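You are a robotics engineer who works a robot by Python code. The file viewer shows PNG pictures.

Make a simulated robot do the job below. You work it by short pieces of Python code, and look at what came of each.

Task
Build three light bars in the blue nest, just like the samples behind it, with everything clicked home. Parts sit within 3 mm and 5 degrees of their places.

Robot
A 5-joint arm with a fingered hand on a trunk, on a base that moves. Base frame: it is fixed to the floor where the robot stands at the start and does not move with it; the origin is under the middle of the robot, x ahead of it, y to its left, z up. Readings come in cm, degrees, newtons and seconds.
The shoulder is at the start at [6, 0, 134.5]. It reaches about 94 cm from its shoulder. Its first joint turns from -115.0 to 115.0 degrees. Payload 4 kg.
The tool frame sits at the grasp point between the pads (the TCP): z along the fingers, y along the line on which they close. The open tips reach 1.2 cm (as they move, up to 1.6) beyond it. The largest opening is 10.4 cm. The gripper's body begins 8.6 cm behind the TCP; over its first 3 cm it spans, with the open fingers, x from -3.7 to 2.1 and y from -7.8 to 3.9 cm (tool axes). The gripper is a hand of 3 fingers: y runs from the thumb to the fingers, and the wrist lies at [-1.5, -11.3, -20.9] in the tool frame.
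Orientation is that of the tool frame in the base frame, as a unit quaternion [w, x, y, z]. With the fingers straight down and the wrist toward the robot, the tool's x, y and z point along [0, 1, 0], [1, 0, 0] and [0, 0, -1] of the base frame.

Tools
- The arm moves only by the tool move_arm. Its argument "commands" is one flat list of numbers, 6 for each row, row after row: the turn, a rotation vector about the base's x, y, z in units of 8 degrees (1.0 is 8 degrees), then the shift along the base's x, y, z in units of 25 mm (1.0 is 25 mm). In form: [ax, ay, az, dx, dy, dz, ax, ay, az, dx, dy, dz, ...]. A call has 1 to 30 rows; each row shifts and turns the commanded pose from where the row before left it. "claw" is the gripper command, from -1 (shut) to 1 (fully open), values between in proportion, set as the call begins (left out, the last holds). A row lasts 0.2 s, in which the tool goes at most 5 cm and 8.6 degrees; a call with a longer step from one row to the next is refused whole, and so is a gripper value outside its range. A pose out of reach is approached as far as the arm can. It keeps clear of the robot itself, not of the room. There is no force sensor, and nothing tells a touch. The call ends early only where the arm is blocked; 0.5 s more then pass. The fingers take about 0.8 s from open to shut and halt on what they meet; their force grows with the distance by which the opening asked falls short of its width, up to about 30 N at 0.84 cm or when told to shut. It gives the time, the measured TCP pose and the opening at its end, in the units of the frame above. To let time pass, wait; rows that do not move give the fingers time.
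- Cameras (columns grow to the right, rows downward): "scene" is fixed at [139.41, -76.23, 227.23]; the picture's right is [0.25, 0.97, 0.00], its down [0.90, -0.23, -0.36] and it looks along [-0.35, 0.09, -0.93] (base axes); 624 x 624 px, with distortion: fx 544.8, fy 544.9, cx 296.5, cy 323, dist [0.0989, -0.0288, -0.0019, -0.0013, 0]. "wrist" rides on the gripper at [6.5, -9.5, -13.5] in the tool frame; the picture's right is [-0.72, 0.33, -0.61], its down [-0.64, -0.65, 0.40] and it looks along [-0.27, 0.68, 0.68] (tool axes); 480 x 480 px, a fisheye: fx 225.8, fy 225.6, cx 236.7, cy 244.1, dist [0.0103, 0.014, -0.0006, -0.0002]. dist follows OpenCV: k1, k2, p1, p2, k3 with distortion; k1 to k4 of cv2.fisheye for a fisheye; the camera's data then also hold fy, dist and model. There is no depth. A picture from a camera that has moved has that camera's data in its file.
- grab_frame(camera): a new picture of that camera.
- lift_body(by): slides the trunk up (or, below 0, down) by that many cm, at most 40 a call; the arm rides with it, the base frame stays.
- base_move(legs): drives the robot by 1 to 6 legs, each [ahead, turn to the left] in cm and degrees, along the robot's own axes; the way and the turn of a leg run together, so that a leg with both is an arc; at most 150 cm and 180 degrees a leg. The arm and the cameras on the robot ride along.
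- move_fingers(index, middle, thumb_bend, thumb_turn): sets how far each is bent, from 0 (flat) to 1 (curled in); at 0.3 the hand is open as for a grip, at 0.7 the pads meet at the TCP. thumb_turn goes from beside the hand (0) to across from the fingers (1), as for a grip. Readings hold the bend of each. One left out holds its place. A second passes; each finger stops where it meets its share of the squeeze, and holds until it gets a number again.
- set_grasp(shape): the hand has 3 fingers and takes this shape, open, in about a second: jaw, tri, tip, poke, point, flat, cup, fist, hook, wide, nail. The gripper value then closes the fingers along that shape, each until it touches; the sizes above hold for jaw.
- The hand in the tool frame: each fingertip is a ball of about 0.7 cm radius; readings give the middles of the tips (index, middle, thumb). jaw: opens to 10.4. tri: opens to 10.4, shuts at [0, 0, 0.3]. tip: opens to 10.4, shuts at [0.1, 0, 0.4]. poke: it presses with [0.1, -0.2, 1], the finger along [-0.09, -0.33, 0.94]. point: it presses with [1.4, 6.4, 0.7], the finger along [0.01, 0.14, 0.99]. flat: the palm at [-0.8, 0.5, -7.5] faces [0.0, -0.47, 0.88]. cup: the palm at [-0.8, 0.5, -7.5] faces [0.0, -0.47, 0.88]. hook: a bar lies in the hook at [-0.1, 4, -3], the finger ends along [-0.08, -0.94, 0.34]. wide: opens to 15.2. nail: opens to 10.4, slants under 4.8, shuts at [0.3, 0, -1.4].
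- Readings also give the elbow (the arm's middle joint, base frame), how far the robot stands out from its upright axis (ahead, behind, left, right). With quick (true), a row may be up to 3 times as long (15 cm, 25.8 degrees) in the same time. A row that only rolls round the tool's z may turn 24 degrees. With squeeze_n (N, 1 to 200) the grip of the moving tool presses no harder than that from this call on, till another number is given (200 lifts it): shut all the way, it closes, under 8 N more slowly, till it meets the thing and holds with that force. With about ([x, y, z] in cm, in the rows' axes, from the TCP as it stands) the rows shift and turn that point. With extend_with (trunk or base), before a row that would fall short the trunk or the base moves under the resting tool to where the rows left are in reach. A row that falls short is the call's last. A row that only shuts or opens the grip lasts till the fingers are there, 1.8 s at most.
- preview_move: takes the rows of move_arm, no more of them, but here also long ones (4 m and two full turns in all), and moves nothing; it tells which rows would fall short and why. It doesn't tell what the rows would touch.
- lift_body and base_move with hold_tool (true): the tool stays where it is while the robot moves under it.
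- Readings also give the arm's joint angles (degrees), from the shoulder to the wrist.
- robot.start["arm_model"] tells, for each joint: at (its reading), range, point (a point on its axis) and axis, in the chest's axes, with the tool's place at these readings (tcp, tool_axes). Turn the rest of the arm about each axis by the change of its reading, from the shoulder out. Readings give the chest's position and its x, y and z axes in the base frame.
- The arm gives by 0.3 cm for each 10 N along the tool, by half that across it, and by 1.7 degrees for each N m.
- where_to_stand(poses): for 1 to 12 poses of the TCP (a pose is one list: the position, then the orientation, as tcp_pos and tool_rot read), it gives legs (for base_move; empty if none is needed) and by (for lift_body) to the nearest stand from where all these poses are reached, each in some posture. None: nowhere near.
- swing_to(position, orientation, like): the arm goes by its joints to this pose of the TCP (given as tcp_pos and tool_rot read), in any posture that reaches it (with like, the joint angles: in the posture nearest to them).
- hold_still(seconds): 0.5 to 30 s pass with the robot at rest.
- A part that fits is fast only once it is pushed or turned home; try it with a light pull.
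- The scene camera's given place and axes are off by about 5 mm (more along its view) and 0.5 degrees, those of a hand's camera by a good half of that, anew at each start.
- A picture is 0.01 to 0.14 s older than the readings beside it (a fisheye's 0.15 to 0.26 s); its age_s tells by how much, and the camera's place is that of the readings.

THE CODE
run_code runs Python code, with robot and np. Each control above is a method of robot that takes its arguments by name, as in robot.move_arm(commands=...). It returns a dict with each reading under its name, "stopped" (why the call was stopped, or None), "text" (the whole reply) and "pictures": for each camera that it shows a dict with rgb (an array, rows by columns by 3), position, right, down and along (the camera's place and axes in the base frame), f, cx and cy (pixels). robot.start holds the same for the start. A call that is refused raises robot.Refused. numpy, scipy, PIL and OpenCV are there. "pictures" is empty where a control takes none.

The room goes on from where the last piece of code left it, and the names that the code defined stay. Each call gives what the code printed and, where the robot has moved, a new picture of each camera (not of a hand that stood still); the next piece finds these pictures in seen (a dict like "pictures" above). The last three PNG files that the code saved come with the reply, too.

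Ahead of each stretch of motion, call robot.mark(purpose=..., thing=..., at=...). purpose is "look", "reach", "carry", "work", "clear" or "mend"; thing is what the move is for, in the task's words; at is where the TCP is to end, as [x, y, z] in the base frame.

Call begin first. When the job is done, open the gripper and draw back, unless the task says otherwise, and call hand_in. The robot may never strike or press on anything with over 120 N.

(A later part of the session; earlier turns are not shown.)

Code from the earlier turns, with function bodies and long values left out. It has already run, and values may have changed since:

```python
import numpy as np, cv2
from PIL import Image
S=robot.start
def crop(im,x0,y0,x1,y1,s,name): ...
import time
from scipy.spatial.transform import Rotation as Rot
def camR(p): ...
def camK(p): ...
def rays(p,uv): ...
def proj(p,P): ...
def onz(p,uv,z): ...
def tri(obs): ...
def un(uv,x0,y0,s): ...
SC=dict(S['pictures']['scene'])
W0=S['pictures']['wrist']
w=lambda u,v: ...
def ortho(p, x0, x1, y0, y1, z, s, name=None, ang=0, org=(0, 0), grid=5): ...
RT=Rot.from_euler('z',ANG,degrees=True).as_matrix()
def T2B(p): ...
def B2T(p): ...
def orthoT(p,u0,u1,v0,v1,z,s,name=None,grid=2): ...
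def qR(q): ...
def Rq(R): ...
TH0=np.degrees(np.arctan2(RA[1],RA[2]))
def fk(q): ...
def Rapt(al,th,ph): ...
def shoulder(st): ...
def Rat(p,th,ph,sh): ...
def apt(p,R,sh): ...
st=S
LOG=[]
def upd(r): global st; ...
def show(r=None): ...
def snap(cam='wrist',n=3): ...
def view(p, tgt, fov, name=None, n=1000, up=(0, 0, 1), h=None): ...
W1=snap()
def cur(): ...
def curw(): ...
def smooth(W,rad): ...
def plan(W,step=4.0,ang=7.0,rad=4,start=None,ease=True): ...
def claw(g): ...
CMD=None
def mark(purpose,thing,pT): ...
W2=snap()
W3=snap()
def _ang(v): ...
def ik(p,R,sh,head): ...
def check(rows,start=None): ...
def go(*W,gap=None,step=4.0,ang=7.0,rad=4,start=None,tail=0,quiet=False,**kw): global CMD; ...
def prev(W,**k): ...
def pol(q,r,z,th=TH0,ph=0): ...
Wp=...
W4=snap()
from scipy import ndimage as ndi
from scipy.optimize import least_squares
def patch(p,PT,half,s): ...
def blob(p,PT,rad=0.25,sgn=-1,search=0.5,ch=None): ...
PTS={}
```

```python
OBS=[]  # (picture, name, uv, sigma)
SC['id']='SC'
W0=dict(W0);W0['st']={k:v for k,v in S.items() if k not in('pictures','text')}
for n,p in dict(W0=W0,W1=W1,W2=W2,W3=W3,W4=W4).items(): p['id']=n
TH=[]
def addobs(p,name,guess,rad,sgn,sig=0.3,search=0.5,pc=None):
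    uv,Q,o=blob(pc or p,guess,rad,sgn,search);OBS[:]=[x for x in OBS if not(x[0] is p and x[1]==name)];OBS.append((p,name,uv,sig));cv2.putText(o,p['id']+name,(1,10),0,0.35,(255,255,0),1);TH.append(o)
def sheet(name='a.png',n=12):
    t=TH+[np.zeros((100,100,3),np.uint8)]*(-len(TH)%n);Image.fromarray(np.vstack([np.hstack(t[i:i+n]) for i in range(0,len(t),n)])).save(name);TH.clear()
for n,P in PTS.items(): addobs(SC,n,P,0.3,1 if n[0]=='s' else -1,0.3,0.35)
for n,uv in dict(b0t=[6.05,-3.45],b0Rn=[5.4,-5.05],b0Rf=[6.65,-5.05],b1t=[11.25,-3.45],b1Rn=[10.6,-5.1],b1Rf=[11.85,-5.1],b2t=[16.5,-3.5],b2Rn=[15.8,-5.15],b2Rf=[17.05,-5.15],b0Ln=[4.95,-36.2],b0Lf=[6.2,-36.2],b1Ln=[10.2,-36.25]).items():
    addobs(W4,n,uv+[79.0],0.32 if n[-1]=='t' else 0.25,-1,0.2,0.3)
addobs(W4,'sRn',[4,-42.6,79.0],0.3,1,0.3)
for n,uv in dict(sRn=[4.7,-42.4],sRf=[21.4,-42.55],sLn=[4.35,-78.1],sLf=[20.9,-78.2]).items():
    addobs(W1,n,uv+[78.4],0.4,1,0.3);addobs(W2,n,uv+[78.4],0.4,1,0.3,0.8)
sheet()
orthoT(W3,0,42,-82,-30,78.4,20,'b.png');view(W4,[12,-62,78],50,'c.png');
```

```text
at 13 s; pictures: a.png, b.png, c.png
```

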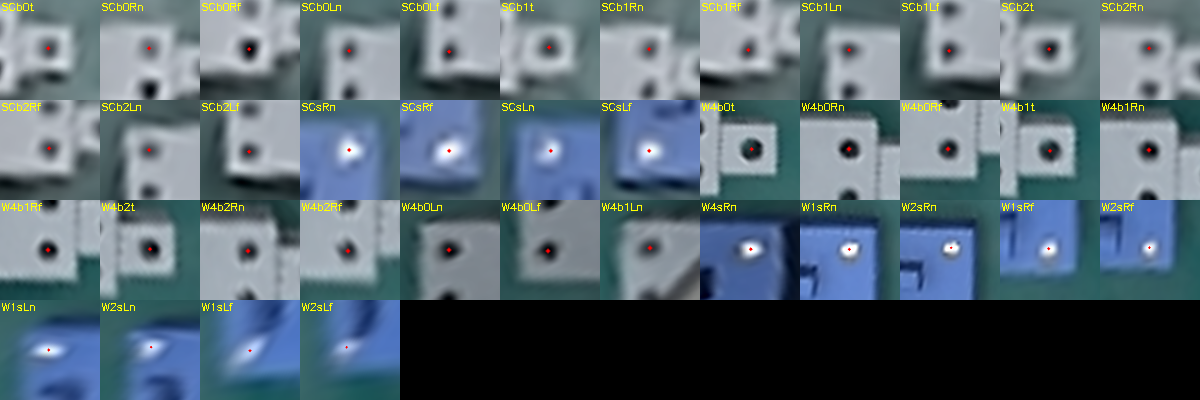

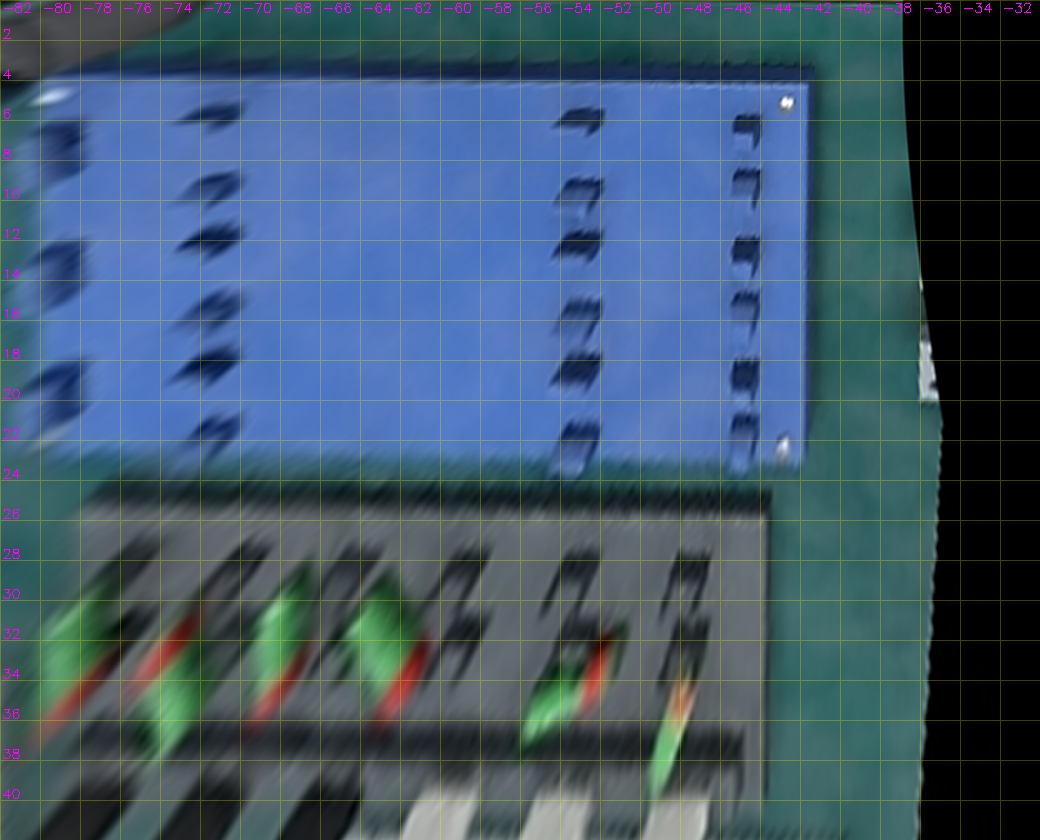

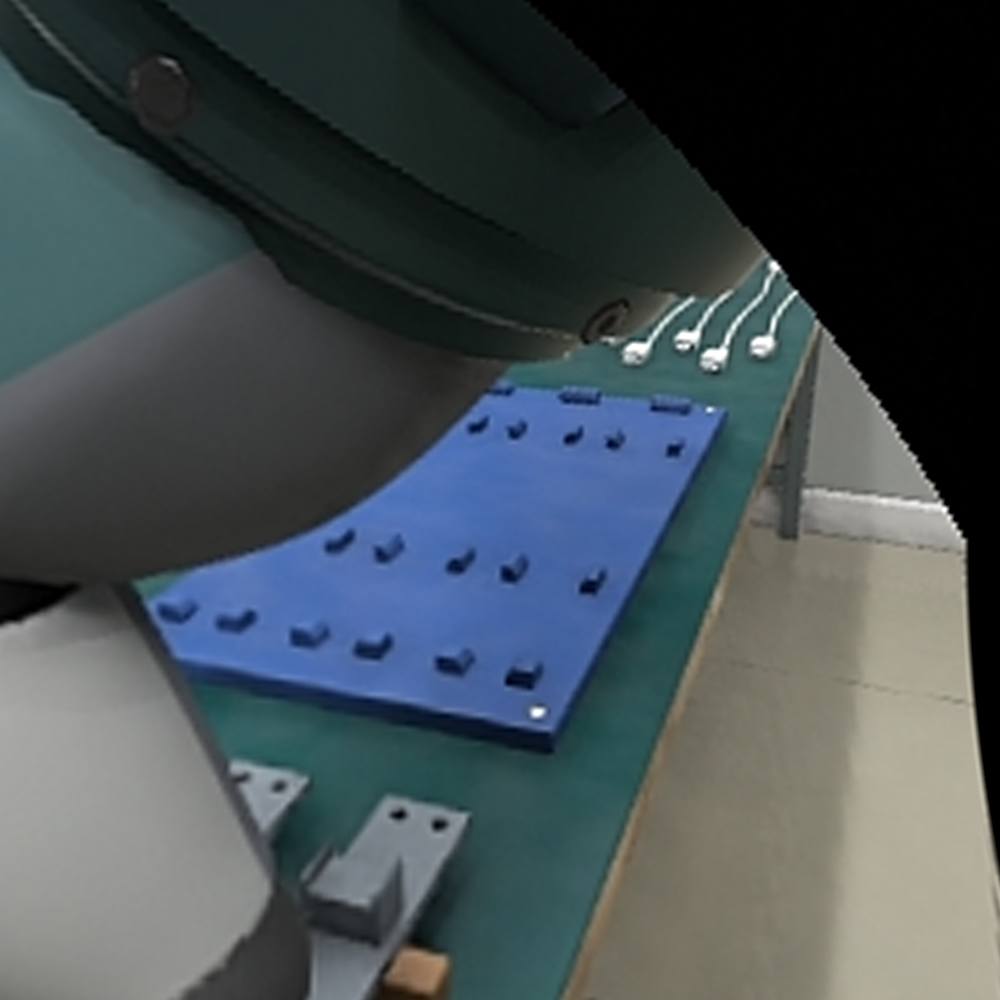

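```python
for n,uv in dict(sRn=[5.15,-42.7],sRf=[22.4,-42.9],sLn=[4.85,-79.4]).items(): addobs(W3,n,uv+[78.4],0.4,1,0.3 if n=='sRn' else 0.5)
Vc=view(W4,[12,-62,78],50)
def back(V,uv): return proj(V['src'],V['position']+10*rays(V,[uv])[0])
OBS.append((W4,'sLn',back(Vc,[709,409]),0.4))
TH.clear()
def tipsW(s):
    return np.array(s['tcp_pos'])+np.array(s['fingertips'])@qR(s['tool_rot']).T
tp=tipsW(W4['st'])
Vf=view(W4,B2T(tp[:2].mean(0)),16,n=900);o=Vf['rgb'].copy()
for t in tp:
    c=proj(Vf,t);cv2.circle(o,tuple(int(x) for x in c),int(0.7/np.linalg.norm(t-W4['position'])*Vf['f']),(255,255,0),1);print(c)
Image.fromarray(o).save('a.png')
Va=view(W4,[0,0,77.7],16,'b.png',700);Vb=view(W4,[66,0,77.7],16,'c.png',700)
```

```text
[321.13 501.3 ]
[574.17 399.2 ]
[ 948.62 1119.11]
at 13 s; pictures: a.png, b.png, c.png
```

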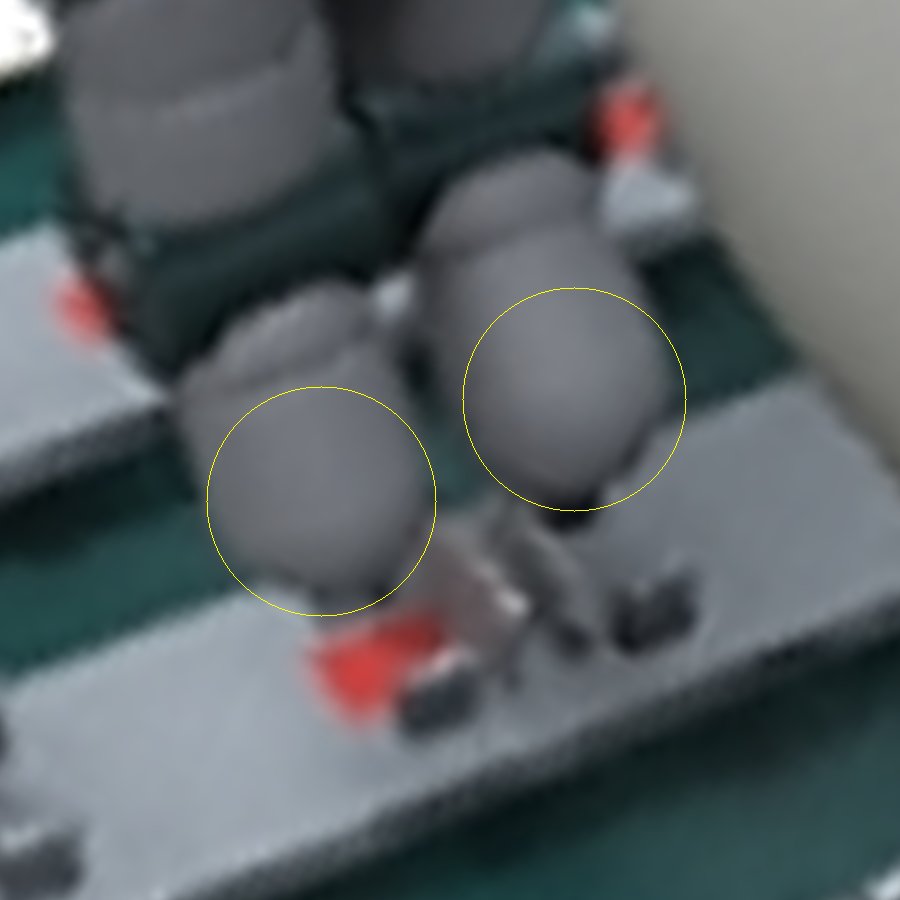

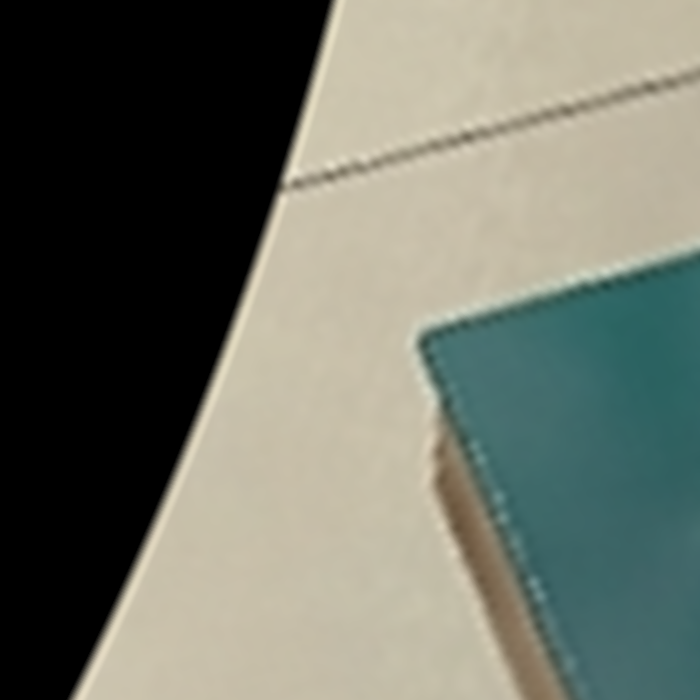

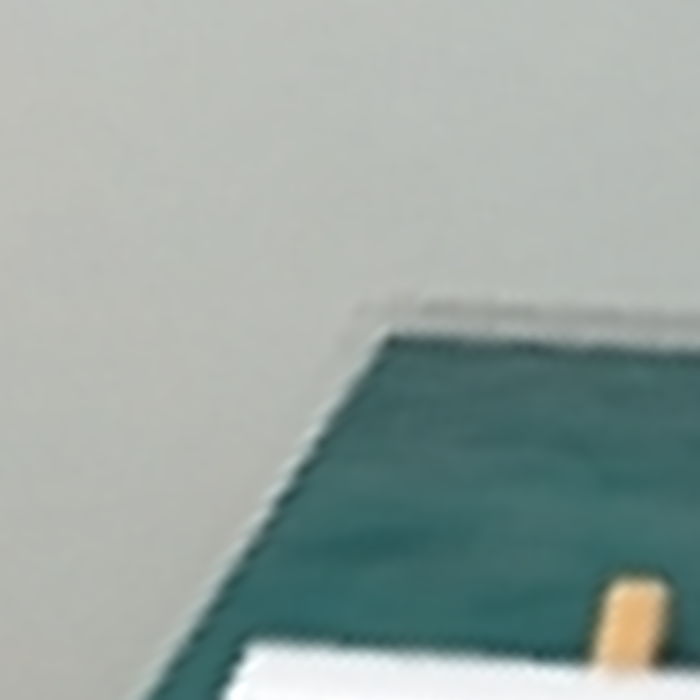

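```python
PTS['cN']=[0,-0.5,77.7];PTS['cF']=[66,-0.3,77.7]
OBS+=[(W4,'cN',back(Va,[414,334]),0.4),(W4,'cF',back(Vb,[386,333]),0.4),(SC,'cN',un([779,62],380,290,6),0.6),(SC,'cF',un([1189,1085],0,0,2),0.8),(W0,'cN',w(612,282),0.7),(W0,'cF',w(729,68),0.7),(W0,'sRn',w(957,643),0.5)]
TIPOBS=[(W4,tp[0],back(Vf,[318,488])),(W4,tp[1],back(Vf,[565,385]))]
CAL=dict(m=np.zeros(6),s=np.zeros(6),d={})
def corr(p,m=None,s=None,d=None):
    q=dict(p);R=camR(p);c=np.array(p['position'],float)
    if p['model']=='fisheye':
        m=CAL['m'] if m is None else m
        if d is None: d=CAL['d'].get(p.get('id'),np.zeros(6))
        c=c+R@m[:3];R=R@Rot.from_rotvec(np.radians(m[3:])).as_matrix()
        Rd=Rot.from_rotvec(np.radians(RT@d[3:])).as_matrix();t=np.array(p['st']['tcp_pos'])
        c=t+Rd@(c-t)+RT@d[:3];R=Rd@R
    else:
        s=CAL['s'] if s is None else s
        c=c+R@s[:3];R=R@Rot.from_rotvec(np.radians(s[3:])).as_matrix()
    q.update(position=c,right=R[:,0],down=R[:,1],along=R[:,2]);return q
def zgroup(n):
    if n[0]=='b' and n[-1]!='t': return 'b'
    if n[0]=='b': return 'bt'
    if n[0] in 'sc': return n[0]
    return None
def BA(verbose=True,sp=0.06,sr=0.12):
    names=sorted({o[1] for o in OBS});pics=[]
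    for o in OBS:
        if not any(o[0] is q for q in pics): pics.append(o[0])
    wp=[p for p in pics if p['model']=='fisheye']
    x0=np.r_[CAL['m'],CAL['s'],np.concatenate([CAL['d'].get(p['id'],np.zeros(6)) for p in wp]),np.concatenate([PTS[n] for n in names])]
    by=[(p,[names.index(o[1]) for o in OBS if o[0] is p],np.array([o[2] for o in OBS if o[0] is p]),np.array([o[3] for o in OBS if o[0] is p])) for p in pics]
    def unp(x): return x[:6],x[6:12],{p['id']:x[12+6*i:18+6*i] for i,p in enumerate(wp)},x[12+6*len(wp):].reshape(-1,3)
    def res(x,sep=False):
        m,s,d,P=unp(x);r=[];rr={}
        for p,ix,uv,sg in by:
            e=proj(corr(p,m,s,d.get(p['id'])),T2B(P[ix]))-uv;r.append((e/sg[:,None]).ravel());rr[p['id']]=e
        if sep: return rr
        for p,t,uv in TIPOBS: r.append((proj(corr(p,m,s,np.zeros(6)),t)-uv)/0.8)
        r+=[m[:3]/0.25,m[3:]/0.3,s[:3]/[0.5,0.5,0.9],s[3:]/0.5]
        for k,v in d.items(): r+=[v[:3]/sp,v[3:]/sr]
        G={}
        for n,q in zip(names,P):
            g=zgroup(n)
            if g: G.setdefault(g,[]).append(q[2])
        for g,z in G.items(): r.append((np.array(z)-np.mean(z))/0.01)
        return np.concatenate(r)
    sol=least_squares(res,x0,loss='soft_l1',f_scale=2,x_scale='jac');m,s,d,P=unp(sol.x);CAL.update(m=m,s=s);CAL['d'].update(d)
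    for n,q in zip(names,P): PTS[n]=q
    sd=np.sqrt(np.diag(np.linalg.pinv(sol.jac.T@sol.jac)));sm,ss,_,sP=unp(sd)
    print('cost',sol.cost,'n',len(sol.fun)-len(x0));print('m',m,sm);print('s',s,ss)
    for k,e in res(sol.x,True).items(): print(k,'rms %.2f max %.2f'%(np.sqrt((e**2).mean()),abs(e).max()),d.get(k))
    if verbose:
        for n,q,e in zip(names,P,sP): print(n,q,e)
BA()
```

```text
cost 6.8538153064696195 n 64
m [-0.05  0.13  0.19  0.15 -0.   -0.22] [0.06 0.06 0.14 0.12 0.15 0.09]
s [ 0.19 -0.07  0.72 -0.06  0.    0.47] [0.45 0.44 0.61 0.17 0.17 0.13]
SC rms 0.10 max 0.33 None
W4 rms 0.07 max 0.25 [ 0.01  0.01 -0.01  0.01  0.05  0.07]
W1 rms 0.14 max 0.36 [-0.02  0.02  0.01 -0.03 -0.   -0.02]
W2 rms 0.11 max 0.20 [ 0.02 -0.03  0.01 -0.06 -0.02  0.04]
W3 rms 0.14 max 0.26 [-0.    0.01 -0.01  0.03 -0.   -0.02]
W0 rms 0.36 max 0.73 [-0.    0.    0.    0.01  0.   -0.03]
b0Lf [  5.93 -35.37  79.66] [0.13 0.15 0.16]
b0Ln [  4.72 -35.36  79.66] [0.12 0.15 0.16]
b0Rf [ 6.14 -5.52 79.66] [0.15 0.11 0.16]
b0Rn [ 4.94 -5.51 79.66] [0.15 0.11 0.16]
b0t [ 5.54 -3.92 79.68] [0.15 0.11 0.17]
b1Lf [ 10.92 -35.41  79.66] [0.17 0.17 0.16]
b1Ln [  9.71 -35.37  79.66] [0.14 0.15 0.16]
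b1Rf [11.13 -5.56 79.66] [0.16 0.11 0.16]
b1Rn [ 9.94 -5.54 79.66] [0.16 0.11 0.16]
b1t [10.54 -3.95 79.68] [0.17 0.12 0.17]
b2Lf [ 15.94 -35.46  79.66] [0.18 0.17 0.16]
b2Ln [ 14.72 -35.43  79.66] [0.18 0.17 0.16]
b2Rf [16.12 -5.58 79.66] [0.18 0.12 0.16]
b2Rn [14.94 -5.58 79.66] [0.18 0.12 0.16]
b2t [15.52 -3.96 79.67] [0.19 0.12 0.17]
cF [66.63 -0.77 77.78] [0.39 0.24 0.21]
cN [ 0.59 -0.35 77.78] [0.15 0.15 0.21]
sLf [ 20.18 -77.55  78.99] [0.2  0.3  0.15]
sLn [  3.98 -77.42  78.99] [0.14 0.29 0.15]
sRf [ 20.38 -42.55  78.99] [0.18 0.18 0.15]
sRn [  4.13 -42.43  78.99] [0.12 0.16 0.15]
at 13 s; pictures: none, as the robot has not moved
```

```python
_B={n:T2B(q) for n,q in PTS.items()}
ANG=-5.17;RT=Rot.from_euler('z',ANG,degrees=True).as_matrix()
for n in PTS: PTS[n]=B2T(_B[n])
for n in PTS: print(n,PTS[n],end=';')
def box(c0,c1):
    x=[c0[0],c1[0]];y=[c0[1],c1[1]];z=[c0[2],c1[2]];E=[]
    for i in (0,1):
        for j in (0,1):
            E+=[[[x[0],y[i],z[j]],[x[1],y[i],z[j]]],[[x[i],y[0],z[j]],[x[i],y[1],z[j]]],[[x[i],y[j],z[0]],[x[i],y[j],z[1]]]]
    return np.array(E,float)
def draw(V,E,name=None,col=(255,255,0),o=None):
    o=V['rgb'].copy() if o is None else o
    for a,b in E:
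        uv=proj(V,T2B(np.linspace(a,b,8)))
        cv2.polylines(o,[np.round(uv*16).astype(np.int32)],False,col,1,cv2.LINE_AA,4)
    if name: Image.fromarray(o).save(name)
    return o
def onp(V,uv,ax,val):
    d=rays(V,[uv])[0]@RT;c=B2T(V['position']);return c+d*(val-c[ax])/d[ax]
C4=corr(W4)
V1=view(C4,[6,-8,80],24,'a.png',1100)
V2=view(C4,[10.5,-19,80],24,'b.png',1100)
V3=view(C4,[8,-47,79],20,'c.png',1100)
```

```text
b0t [ 5.57 -3.89 79.68];b0Rn [ 4.97 -5.48 79.66];b0Rf [ 6.17 -5.48 79.66];b0Ln [  4.95 -35.33  79.66];b0Lf [  6.16 -35.33  79.66];b1t [10.56 -3.88 79.68];b1Rn [ 9.98 -5.47 79.66];b1Rf [11.17 -5.48 79.66];b1Ln [  9.93 -35.31  79.66];b1Lf [ 11.15 -35.34  79.66];b2t [15.55 -3.86 79.67];b2Rn [14.97 -5.48 79.66];b2Rf [16.16 -5.48 79.66];b2Ln [ 14.95 -35.33  79.66];b2Lf [ 16.17 -35.35  79.66];sRn [  4.41 -42.4   78.99];sRf [ 20.65 -42.42  78.99];sLn [  4.48 -77.4   78.99];sLf [ 20.68 -77.41  78.99];cN [ 0.59 -0.35 77.78];cF [66.63 -0.34 77.78];
at 13 s; pictures: a.png, b.png, c.png
```

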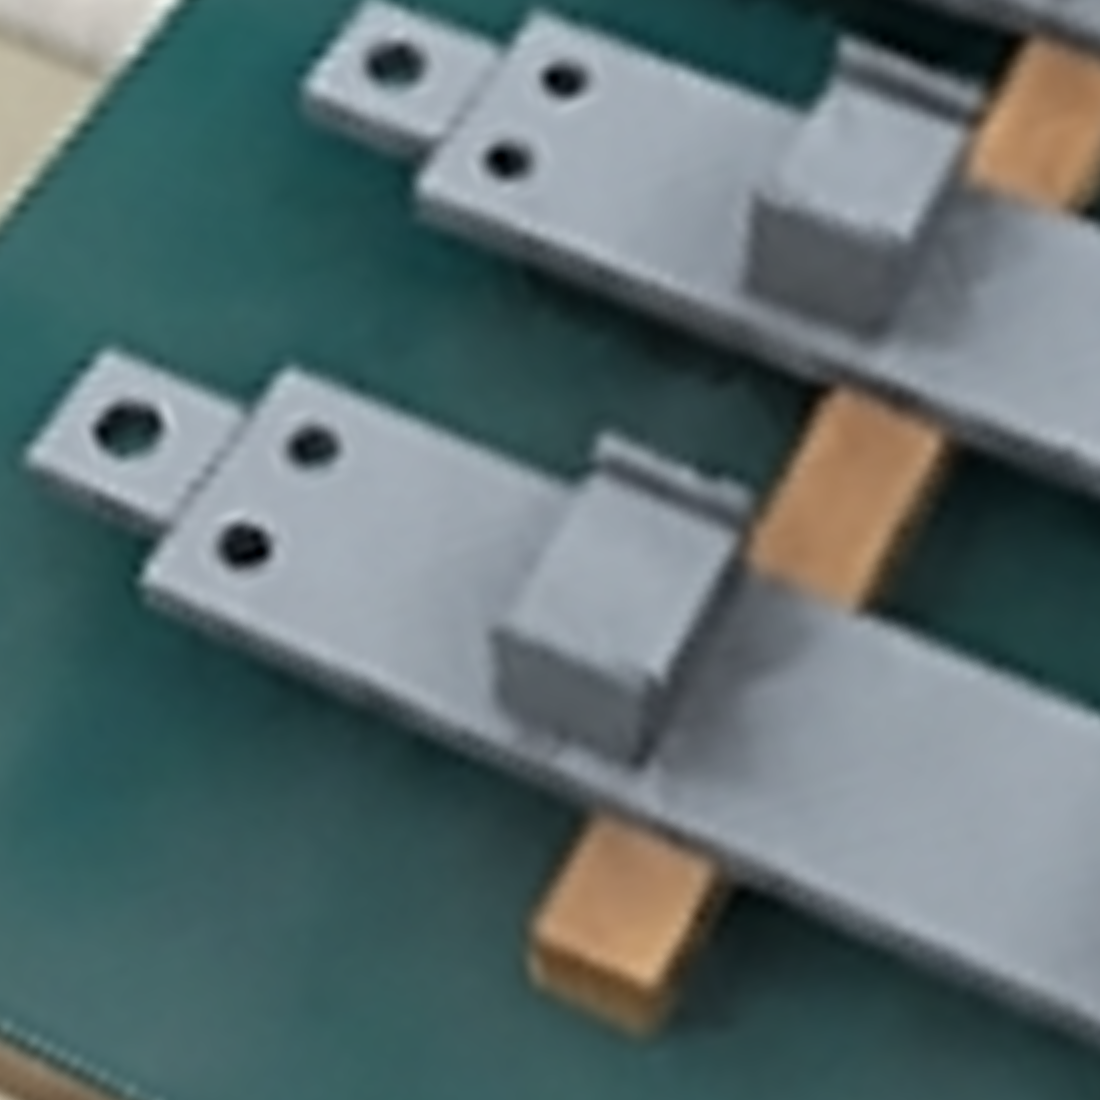

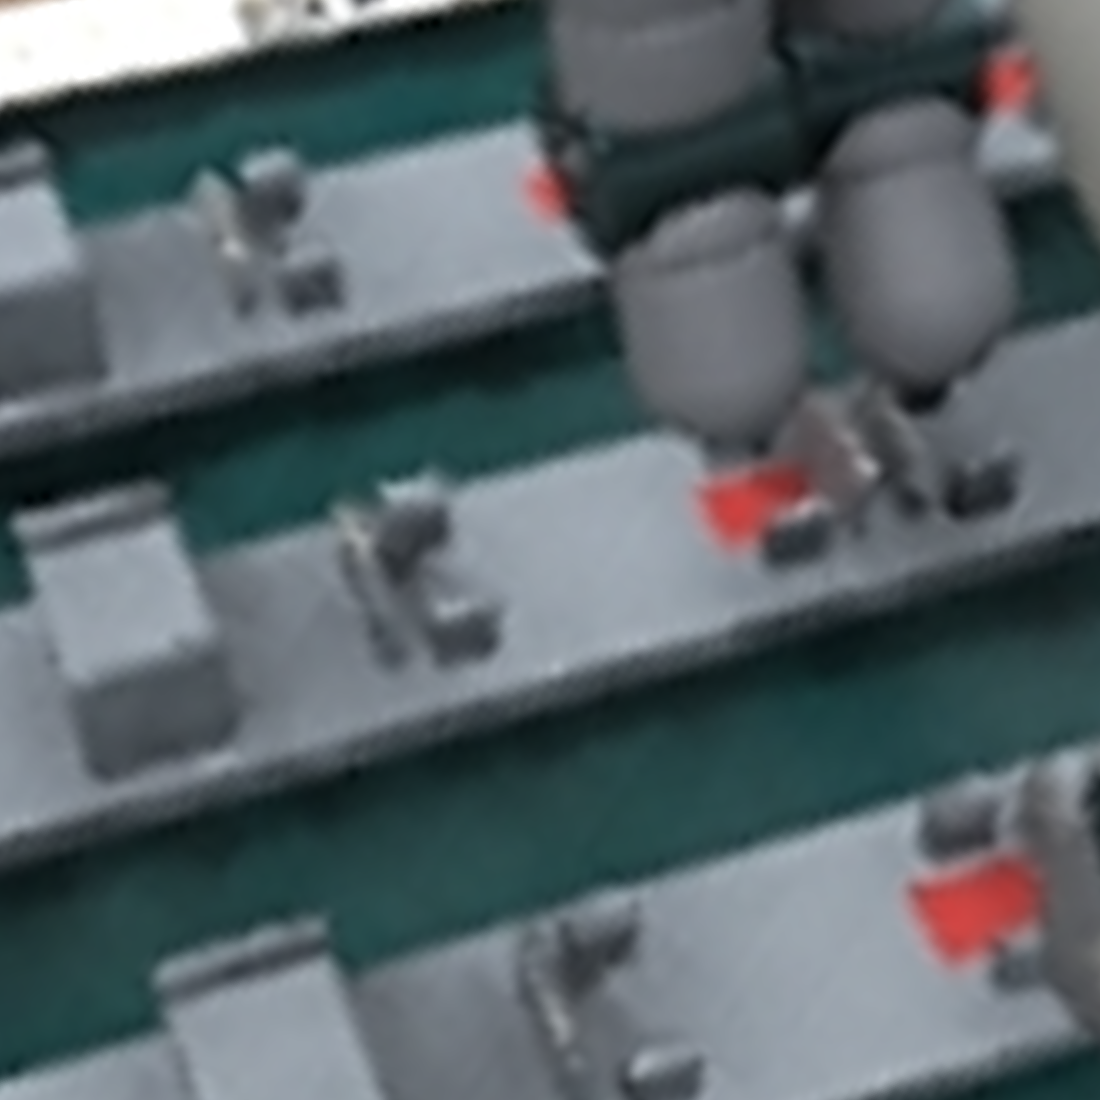

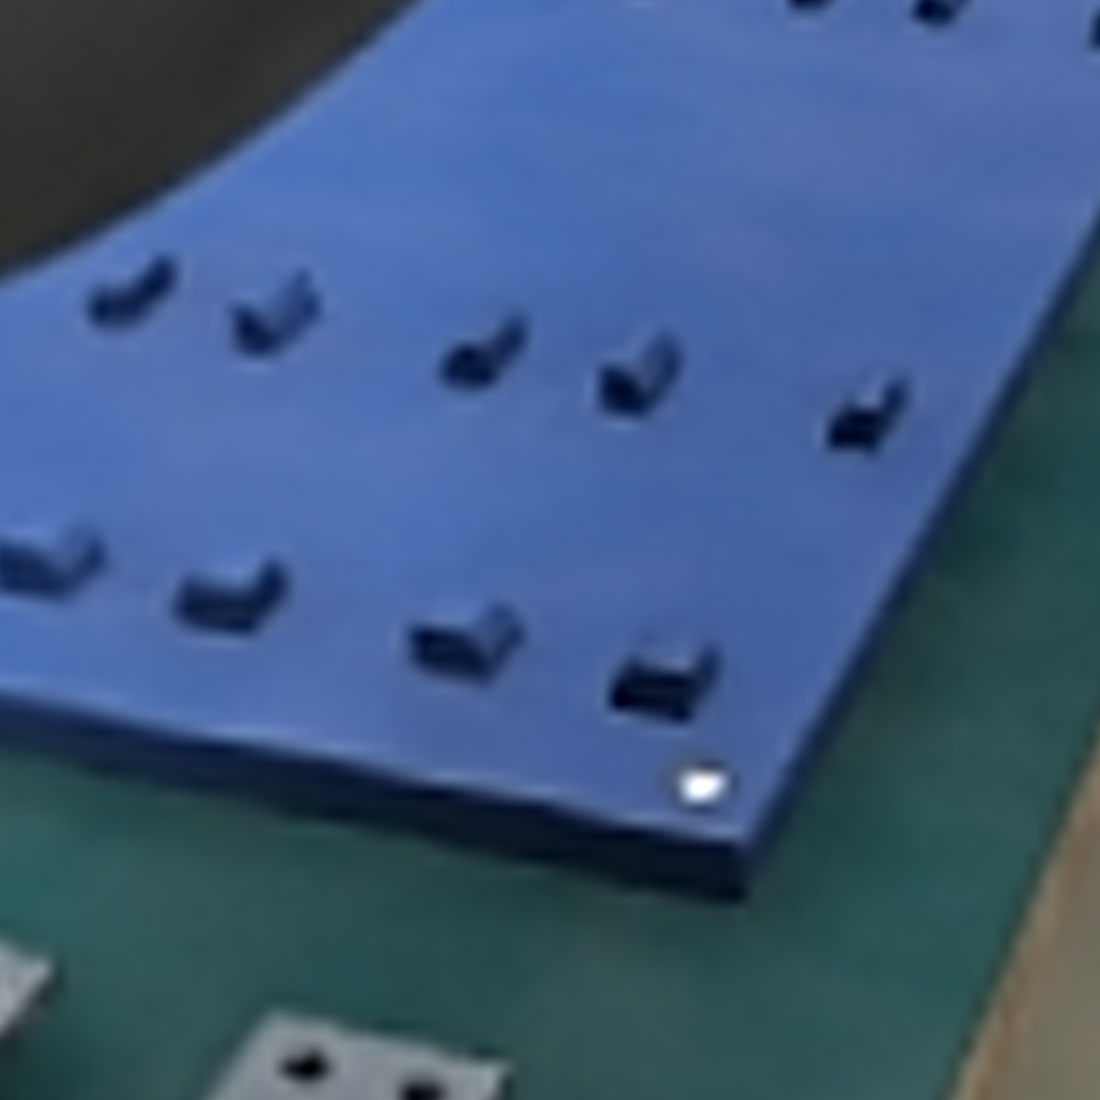

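```python
zb=79.66
for uv in [[142,582],[285,367],[27,458],[108,348],[1099,1012],[1099,712],[497,718],[640,765]]: print(uv,onp(V1,uv,2,zb))
u0=onp(V1,[142,582],2,zb)[0];print('bottom',onp(V1,[150,606],0,u0),onp(V1,[1099,1045],0,u0),onp(V1,[700,868],0,u0))
up_=onp(V1,[497,718],2,zb)[0];print('post top',onp(V1,[491,630],0,up_),onp(V1,[652,681],0,up_))
zp=onp(V1,[491,630],0,up_)[2];print('post far',onp(V1,[597,470],2,zp),onp(V1,[742,525],2,zp))
print('rail',onp(V1,[645,1037],2,77.78),onp(V1,[530,985],2,77.78));ur=onp(V1,[645,1037],2,77.78)[0];print(onp(V1,[652,988],0,ur),onp(V1,[533,938],0,ur))
print('nest',onp(V3,[745,897],2,77.78));un_=onp(V3,[745,897],2,77.78)[1];print(onp(V3,[747,845],1,un_))
print('block',onp(V3,[612,708],2,78.95),onp(V3,[690,719],2,78.95));vb=onp(V3,[612,708],2,78.95)[1];print(onp(V3,[614,680],1,vb))
print('guide',onp(V3,[829,445],2,78.95),onp(V3,[876,452],2,78.95));vb=onp(V3,[829,445],2,78.95)[1];print(onp(V3,[875,412],1,vb))
print('guide',onp(V3,[603,408],2,78.95),onp(V3,[645,416],2,78.95));vb=onp(V3,[603,408],2,78.95)[1];print(onp(V3,[603,375],1,vb))
CS_=corr(SC)
o1=orthoT(CS_,2,23,-80,-40,79.1,34,grid=1);o2=orthoT(corr(W1),2,23,-80,-40,78.95,34,grid=1)
Image.fromarray(np.vstack([o1,o2])).save('a.png')
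orthoT(C4,2,19,-38,-2,zb,38,'b.png',grid=1);
```

```text
[142, 582] [ 4.24 -4.87 79.66]
[285, 367] [ 6.83 -4.81 79.66]
[27, 458] [ 4.88 -3.25 79.66]
[108, 348] [ 6.26 -3.23 79.66]
[1099, 1012] [  4.34 -13.79  79.66]
[1099, 712] [  6.89 -12.82  79.66]
[497, 718] [ 4.48 -8.28 79.66]
[640, 765] [ 4.64 -9.56 79.66]
bottom [ 4.24 -4.9  79.26] [  4.24 -13.9   79.3 ] [  4.24 -10.34  79.14]
post top [ 4.48 -8.26 81.13] [ 4.48 -9.69 81.46]
post far [ 6.25 -8.32 81.13] [ 6.31 -9.62 81.13]
rail [  3.17 -10.4   77.78] [ 3.14 -9.29 77.78]
[  3.17 -10.42  78.91] [ 3.17 -9.3  78.76]
nest [  3.72 -42.1   77.78]
[  3.72 -42.1   78.51]
block [  5.94 -43.68  78.95] [  4.98 -43.78  78.95]
[  5.92 -43.68  79.35]
guide [  5.42 -51.27  78.95] [  4.74 -51.29  78.95]
[  4.78 -51.27  79.58]
guide [  8.77 -51.24  78.95] [  8.13 -51.21  78.95]
[  8.78 -51.24  79.48]
at 13 s; pictures: a.png, b.png
```

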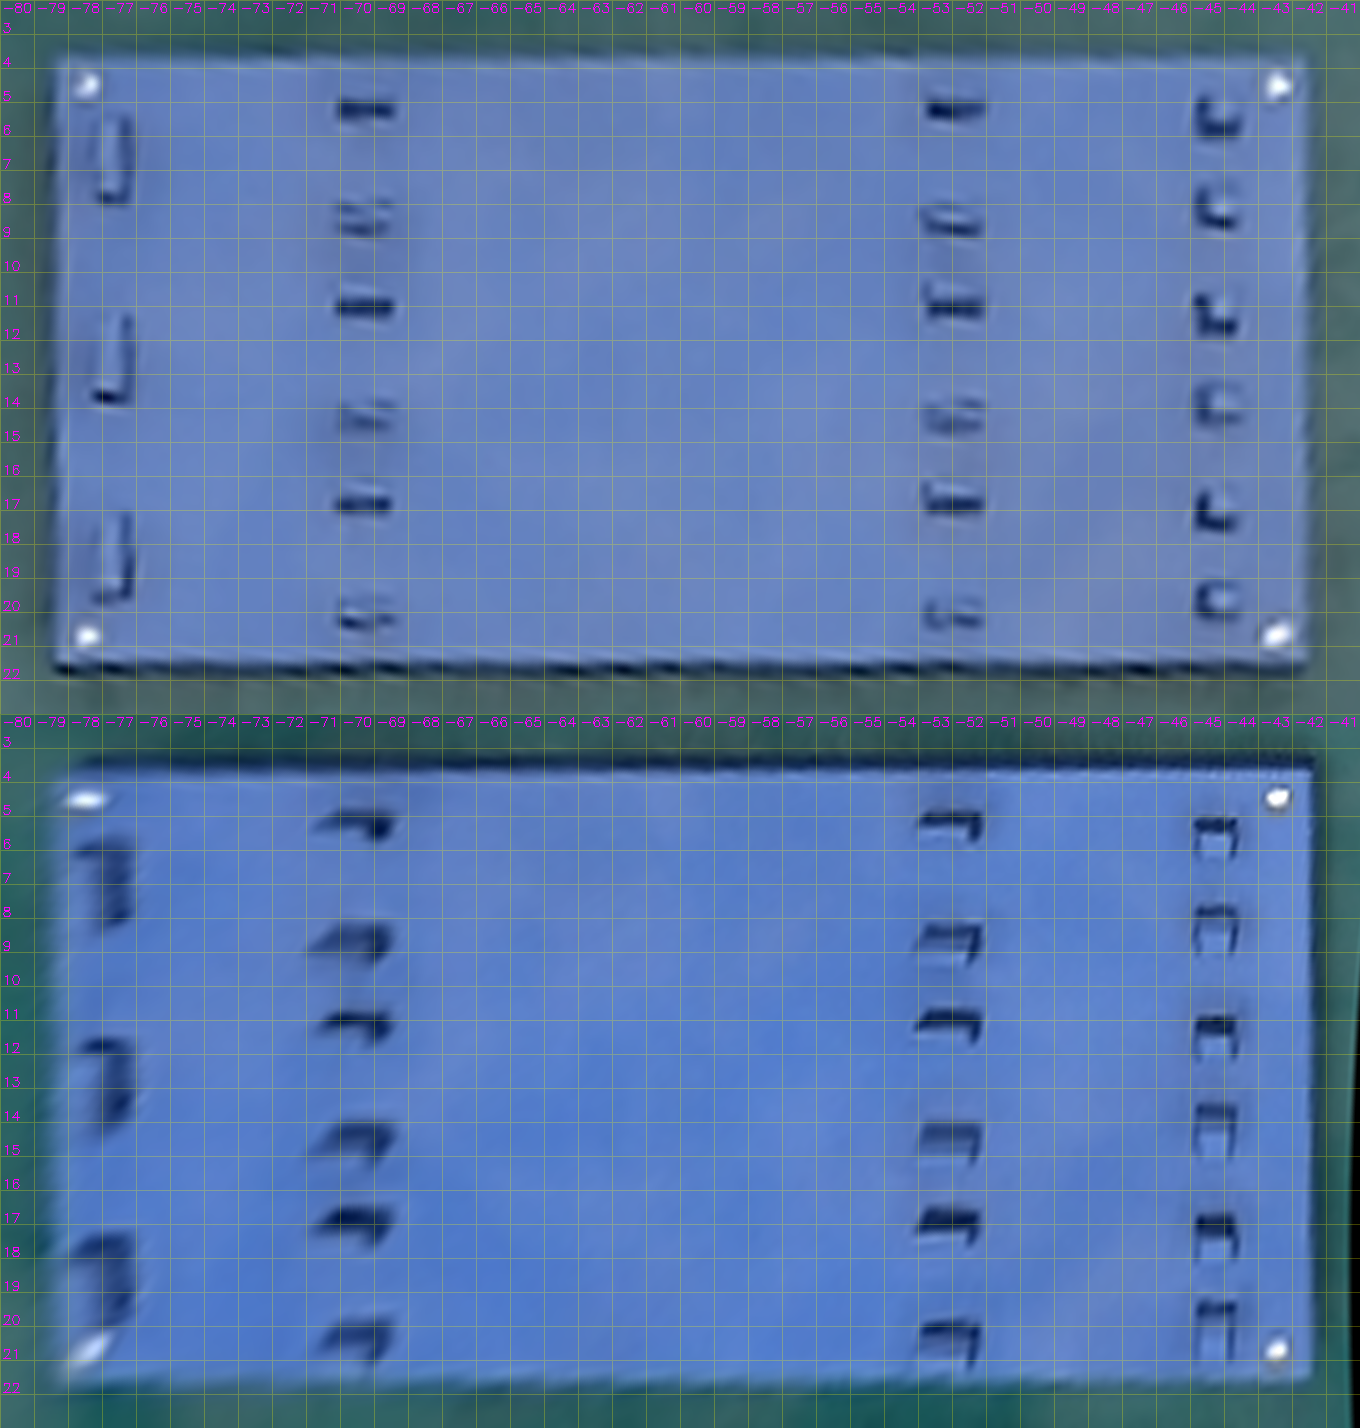

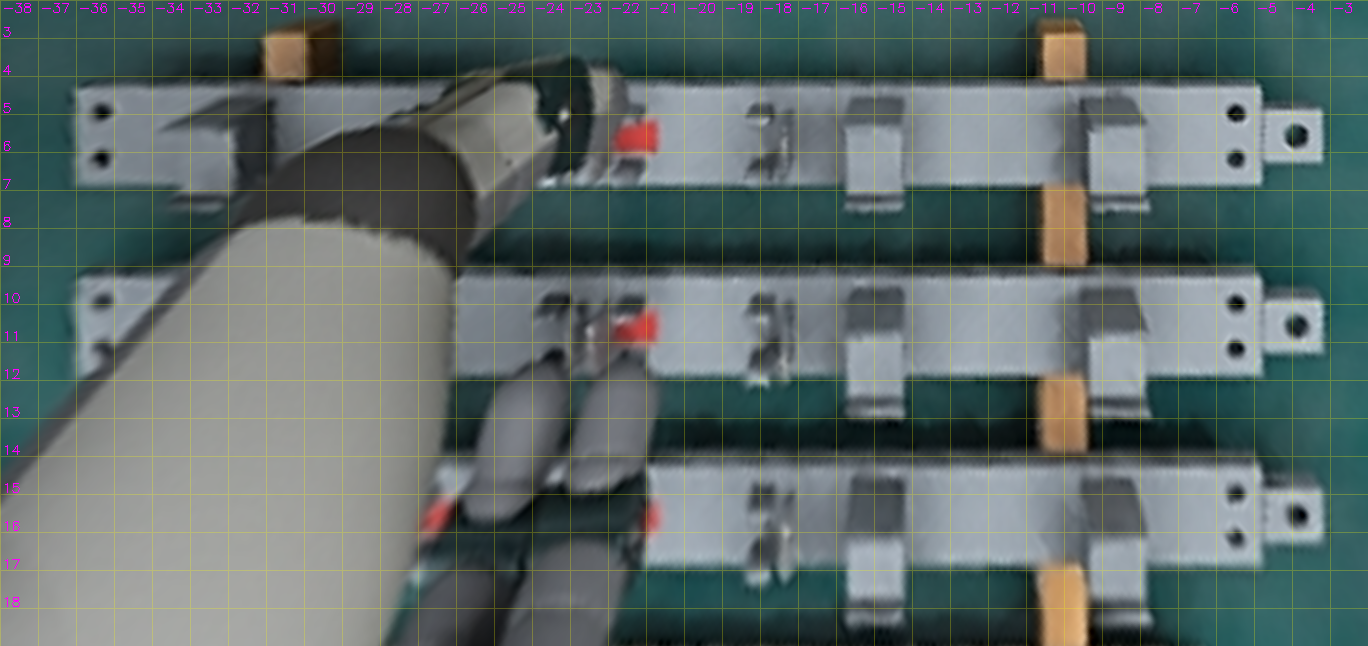

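```python
import re,json
def pvt(rows):
    t=robot.preview_move(commands=[float(x) for x in np.ravel(rows)])['text']
    return np.array(json.loads(re.search(r'\(base frame\): (\[\[.*?\]\])',t).group(1)))
def cmdtips():
    A=[]
    for k in range(10):
        d=(k-4.5)*0.01;A.append(pvt([0,0,0,d/2.5,d/2.5,d/2.5])-d)
    return np.mean(A,0)
t0=time.time();ct=cmdtips();print(time.time()-t0)
print(B2T(ct));print(B2T(tipsW(st)));print(B2T(CMD[0]+np.array(st['fingertips'])@CMD[1].T));show()
r=robot.preview_move(commands=[0]*6);print(r.keys(),r.get('clock'))
```

```text
0.5759503841400146
[[  7.5  -19.43  85.53]
 [  7.5  -21.13  85.53]
 [  2.   -20.05  85.65]]
[[  7.53 -19.24  85.42]
 [  7.52 -21.01  85.46]
 [  2.04 -19.96  85.54]]
[[  7.52 -19.42  85.59]
 [  7.5  -21.19  85.63]
 [  2.03 -20.12  85.71]]
t 13.4 tcpT [  4.84 -19.89  85.83] al,th,ph,off [ 0.27 37.08  0.04  0.13] gap 4.03 shT [-35.16 -21.64 118.48] head -88.73 q [-89.0, 39.6, 0.0, 139.6, 0.0, -36.2, 0.0]
dict_keys(['stopped', 'text', 'every row is in reach', 'fingertips at the last pose, as now bent (base frame)', 'pictures']) None
at 13 s; pictures: scene, wrist
```

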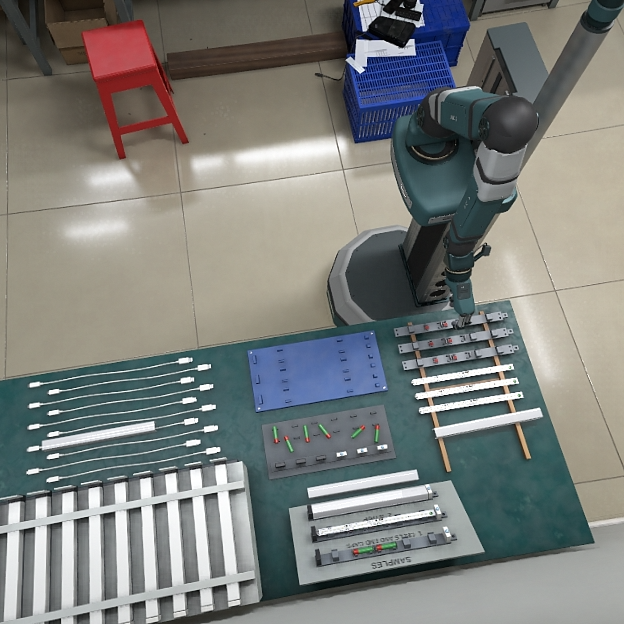

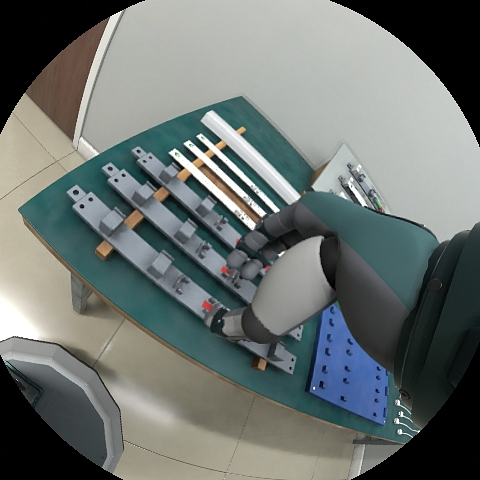

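```python
from scipy.optimize import fsolve
def cmdpos():
    out=[]
    for rv in ([0,0,0],[0,0,180/8],[180/8,0,0]):
        A=[]
        for k in range(5):
            d=(k-2)*0.02;A.append(pvt(rv+[d/2.5]*3).mean(0)-d)
        out.append(np.mean(A,0))
    return np.r_[(out[0][:2]+out[1][:2])/2,(out[0][2]+out[2][2])/2]
def yawof(R):
    y=R[:,1]@RT;return np.degrees(np.arctan2(y[1],y[0]))
def flat(pT,yaw=0,tilt=0,sh=None,x0=None):
    # pose with the closing line at that yaw (bench axes), rising by tilt towards the fingers
    sh=shoulder(st) if sh is None else sh;p=T2B(pT)
    def f(x):
        R=Rat(p,x[0],x[1],sh)[0];return [np.degrees(np.arcsin(R[2,1]))-tilt,(yawof(R)-yaw+180)%360-180]
    x,info,ok,msg=fsolve(f,x0 or [TH0+tilt,0.1],full_output=True)
    if ok!=1 and np.abs(f(x)).max()>0.01: raise RuntimeError('no such pose')
    return [pT[0],pT[1],pT[2],x[0],x[1]]
def ypl(R):
    Rt=RT.T@R;return np.array([yawof(R),np.degrees(np.arcsin(Rt[2,1])),np.degrees(np.arctan2(Rt[2,0],-Rt[2,2]))])
TRACK=True;ERRS=[]
def go(*W,gap=None,step=4.0,ang=7.0,rad=4,tail=0,quiet=False,**kw):
    global CMD,TRACK
    pm,Rm=cur();pc=cmdpos()
    Rc=CMD[1] if (TRACK and CMD is not None and np.linalg.norm(pc-CMD[0])<0.08) else Rm
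    if TRACK and CMD is not None and np.linalg.norm(pc-CMD[0])>=0.08: print('  (aim differs from tracked by',(pc-CMD[0])@RT,')')
    start=(pc,Rc)
    rows,end=plan(W,step,ang,rad,start);check(rows,start)
    pv=robot.preview_move(commands=[float(x) for x in rows[:30].ravel()])['text']
    if 'would fall short' in pv: raise RuntimeError(pv)
    if tail: rows=np.r_[rows,np.zeros((tail,6))]
    if gap is not None: kw['claw']=claw(gap)
    for i in range(0,len(rows),30):
        upd(robot.move_arm(commands=[float(x) for x in rows[i:i+30].ravel()],**kw))
        if st['stopped']: break
    CMD=end;TRACK=not st['stopped'];p,R=cur();e=(p-end[0])@RT;ERRS.append(e)
    if not quiet:
        print('t',st['clock'],'tcp',B2T(p),'yaw,tilt,lean',ypl(R),'gap',st['finger_gap'],'rows',len(rows),'err',e,'rot',np.degrees(Rot.from_matrix(R@end[1].T).as_rotvec())@RT)
    return st
def grip(gap=None,n=None,rows=1):
    kw={} if n is None else dict(squeeze_n=n)
    upd(robot.move_arm(commands=[0]*6*rows,claw=-1 if gap is None else claw(gap),**kw))
    p,R=cur();print('t',st['clock'],'tcp',B2T(p),ypl(R),'gap',st['finger_gap'],'bend',st['bend'],'tips',st['fingertips'])
_n=[5]
def snap(cam='wrist',n=3):
    fr=[robot.grab_frame(camera=cam)['pictures'][cam] for i in range(n)]
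    p=dict(fr[-1]); p['rgb']=np.mean([f['rgb'] for f in fr],0).round().astype(np.uint8); p['st']={k:v for k,v in st.items() if k not in('pictures','text')}
    p['id']=('W%d' if cam=='wrist' else 'S%d')%_n[0];_n[0]+=1
    LOG.append(p); return p
def auto(p,names,search=0.35,sig=0.2):
    pc=corr(p)
    for n in names: addobs(p,n,PTS[n],0.3 if(n[0]=='s' or n[-1]=='t') else 0.24,1 if n[0]=='s' else -1,sig*(1.5 if n[0]=='s' else 1),search,pc)
print(B2T(cmdpos()),B2T(CMD[0]))
go(flat([5.62,-19.95,81.6]),gap=3.7,step=2.5)
W5=snap()
auto(W5,['b0t','b0Rn','b0Rf','b0Ln','b0Lf','b1t','b1Rn','b1Rf','b2t','b2Rn','b2Rf','b1Ln','b1Lf','sRn']);sheet('b.png')
view(corr(W5),[7,-19,80],50,'a.png');
```

```text
[  4.8  -20.04  85.95] [  4.83 -20.07  86.  ]
t 14.4 tcp [  5.81 -19.88  81.36] yaw,tilt,lean [ 0.39 -0.32 -0.01] gap 3.56 rows 3 err [ 0.19  0.07 -0.24] rot [-0.2   0.32  0.39]
at 14 s; pictures: scene, wrist, b.png, a.png
```

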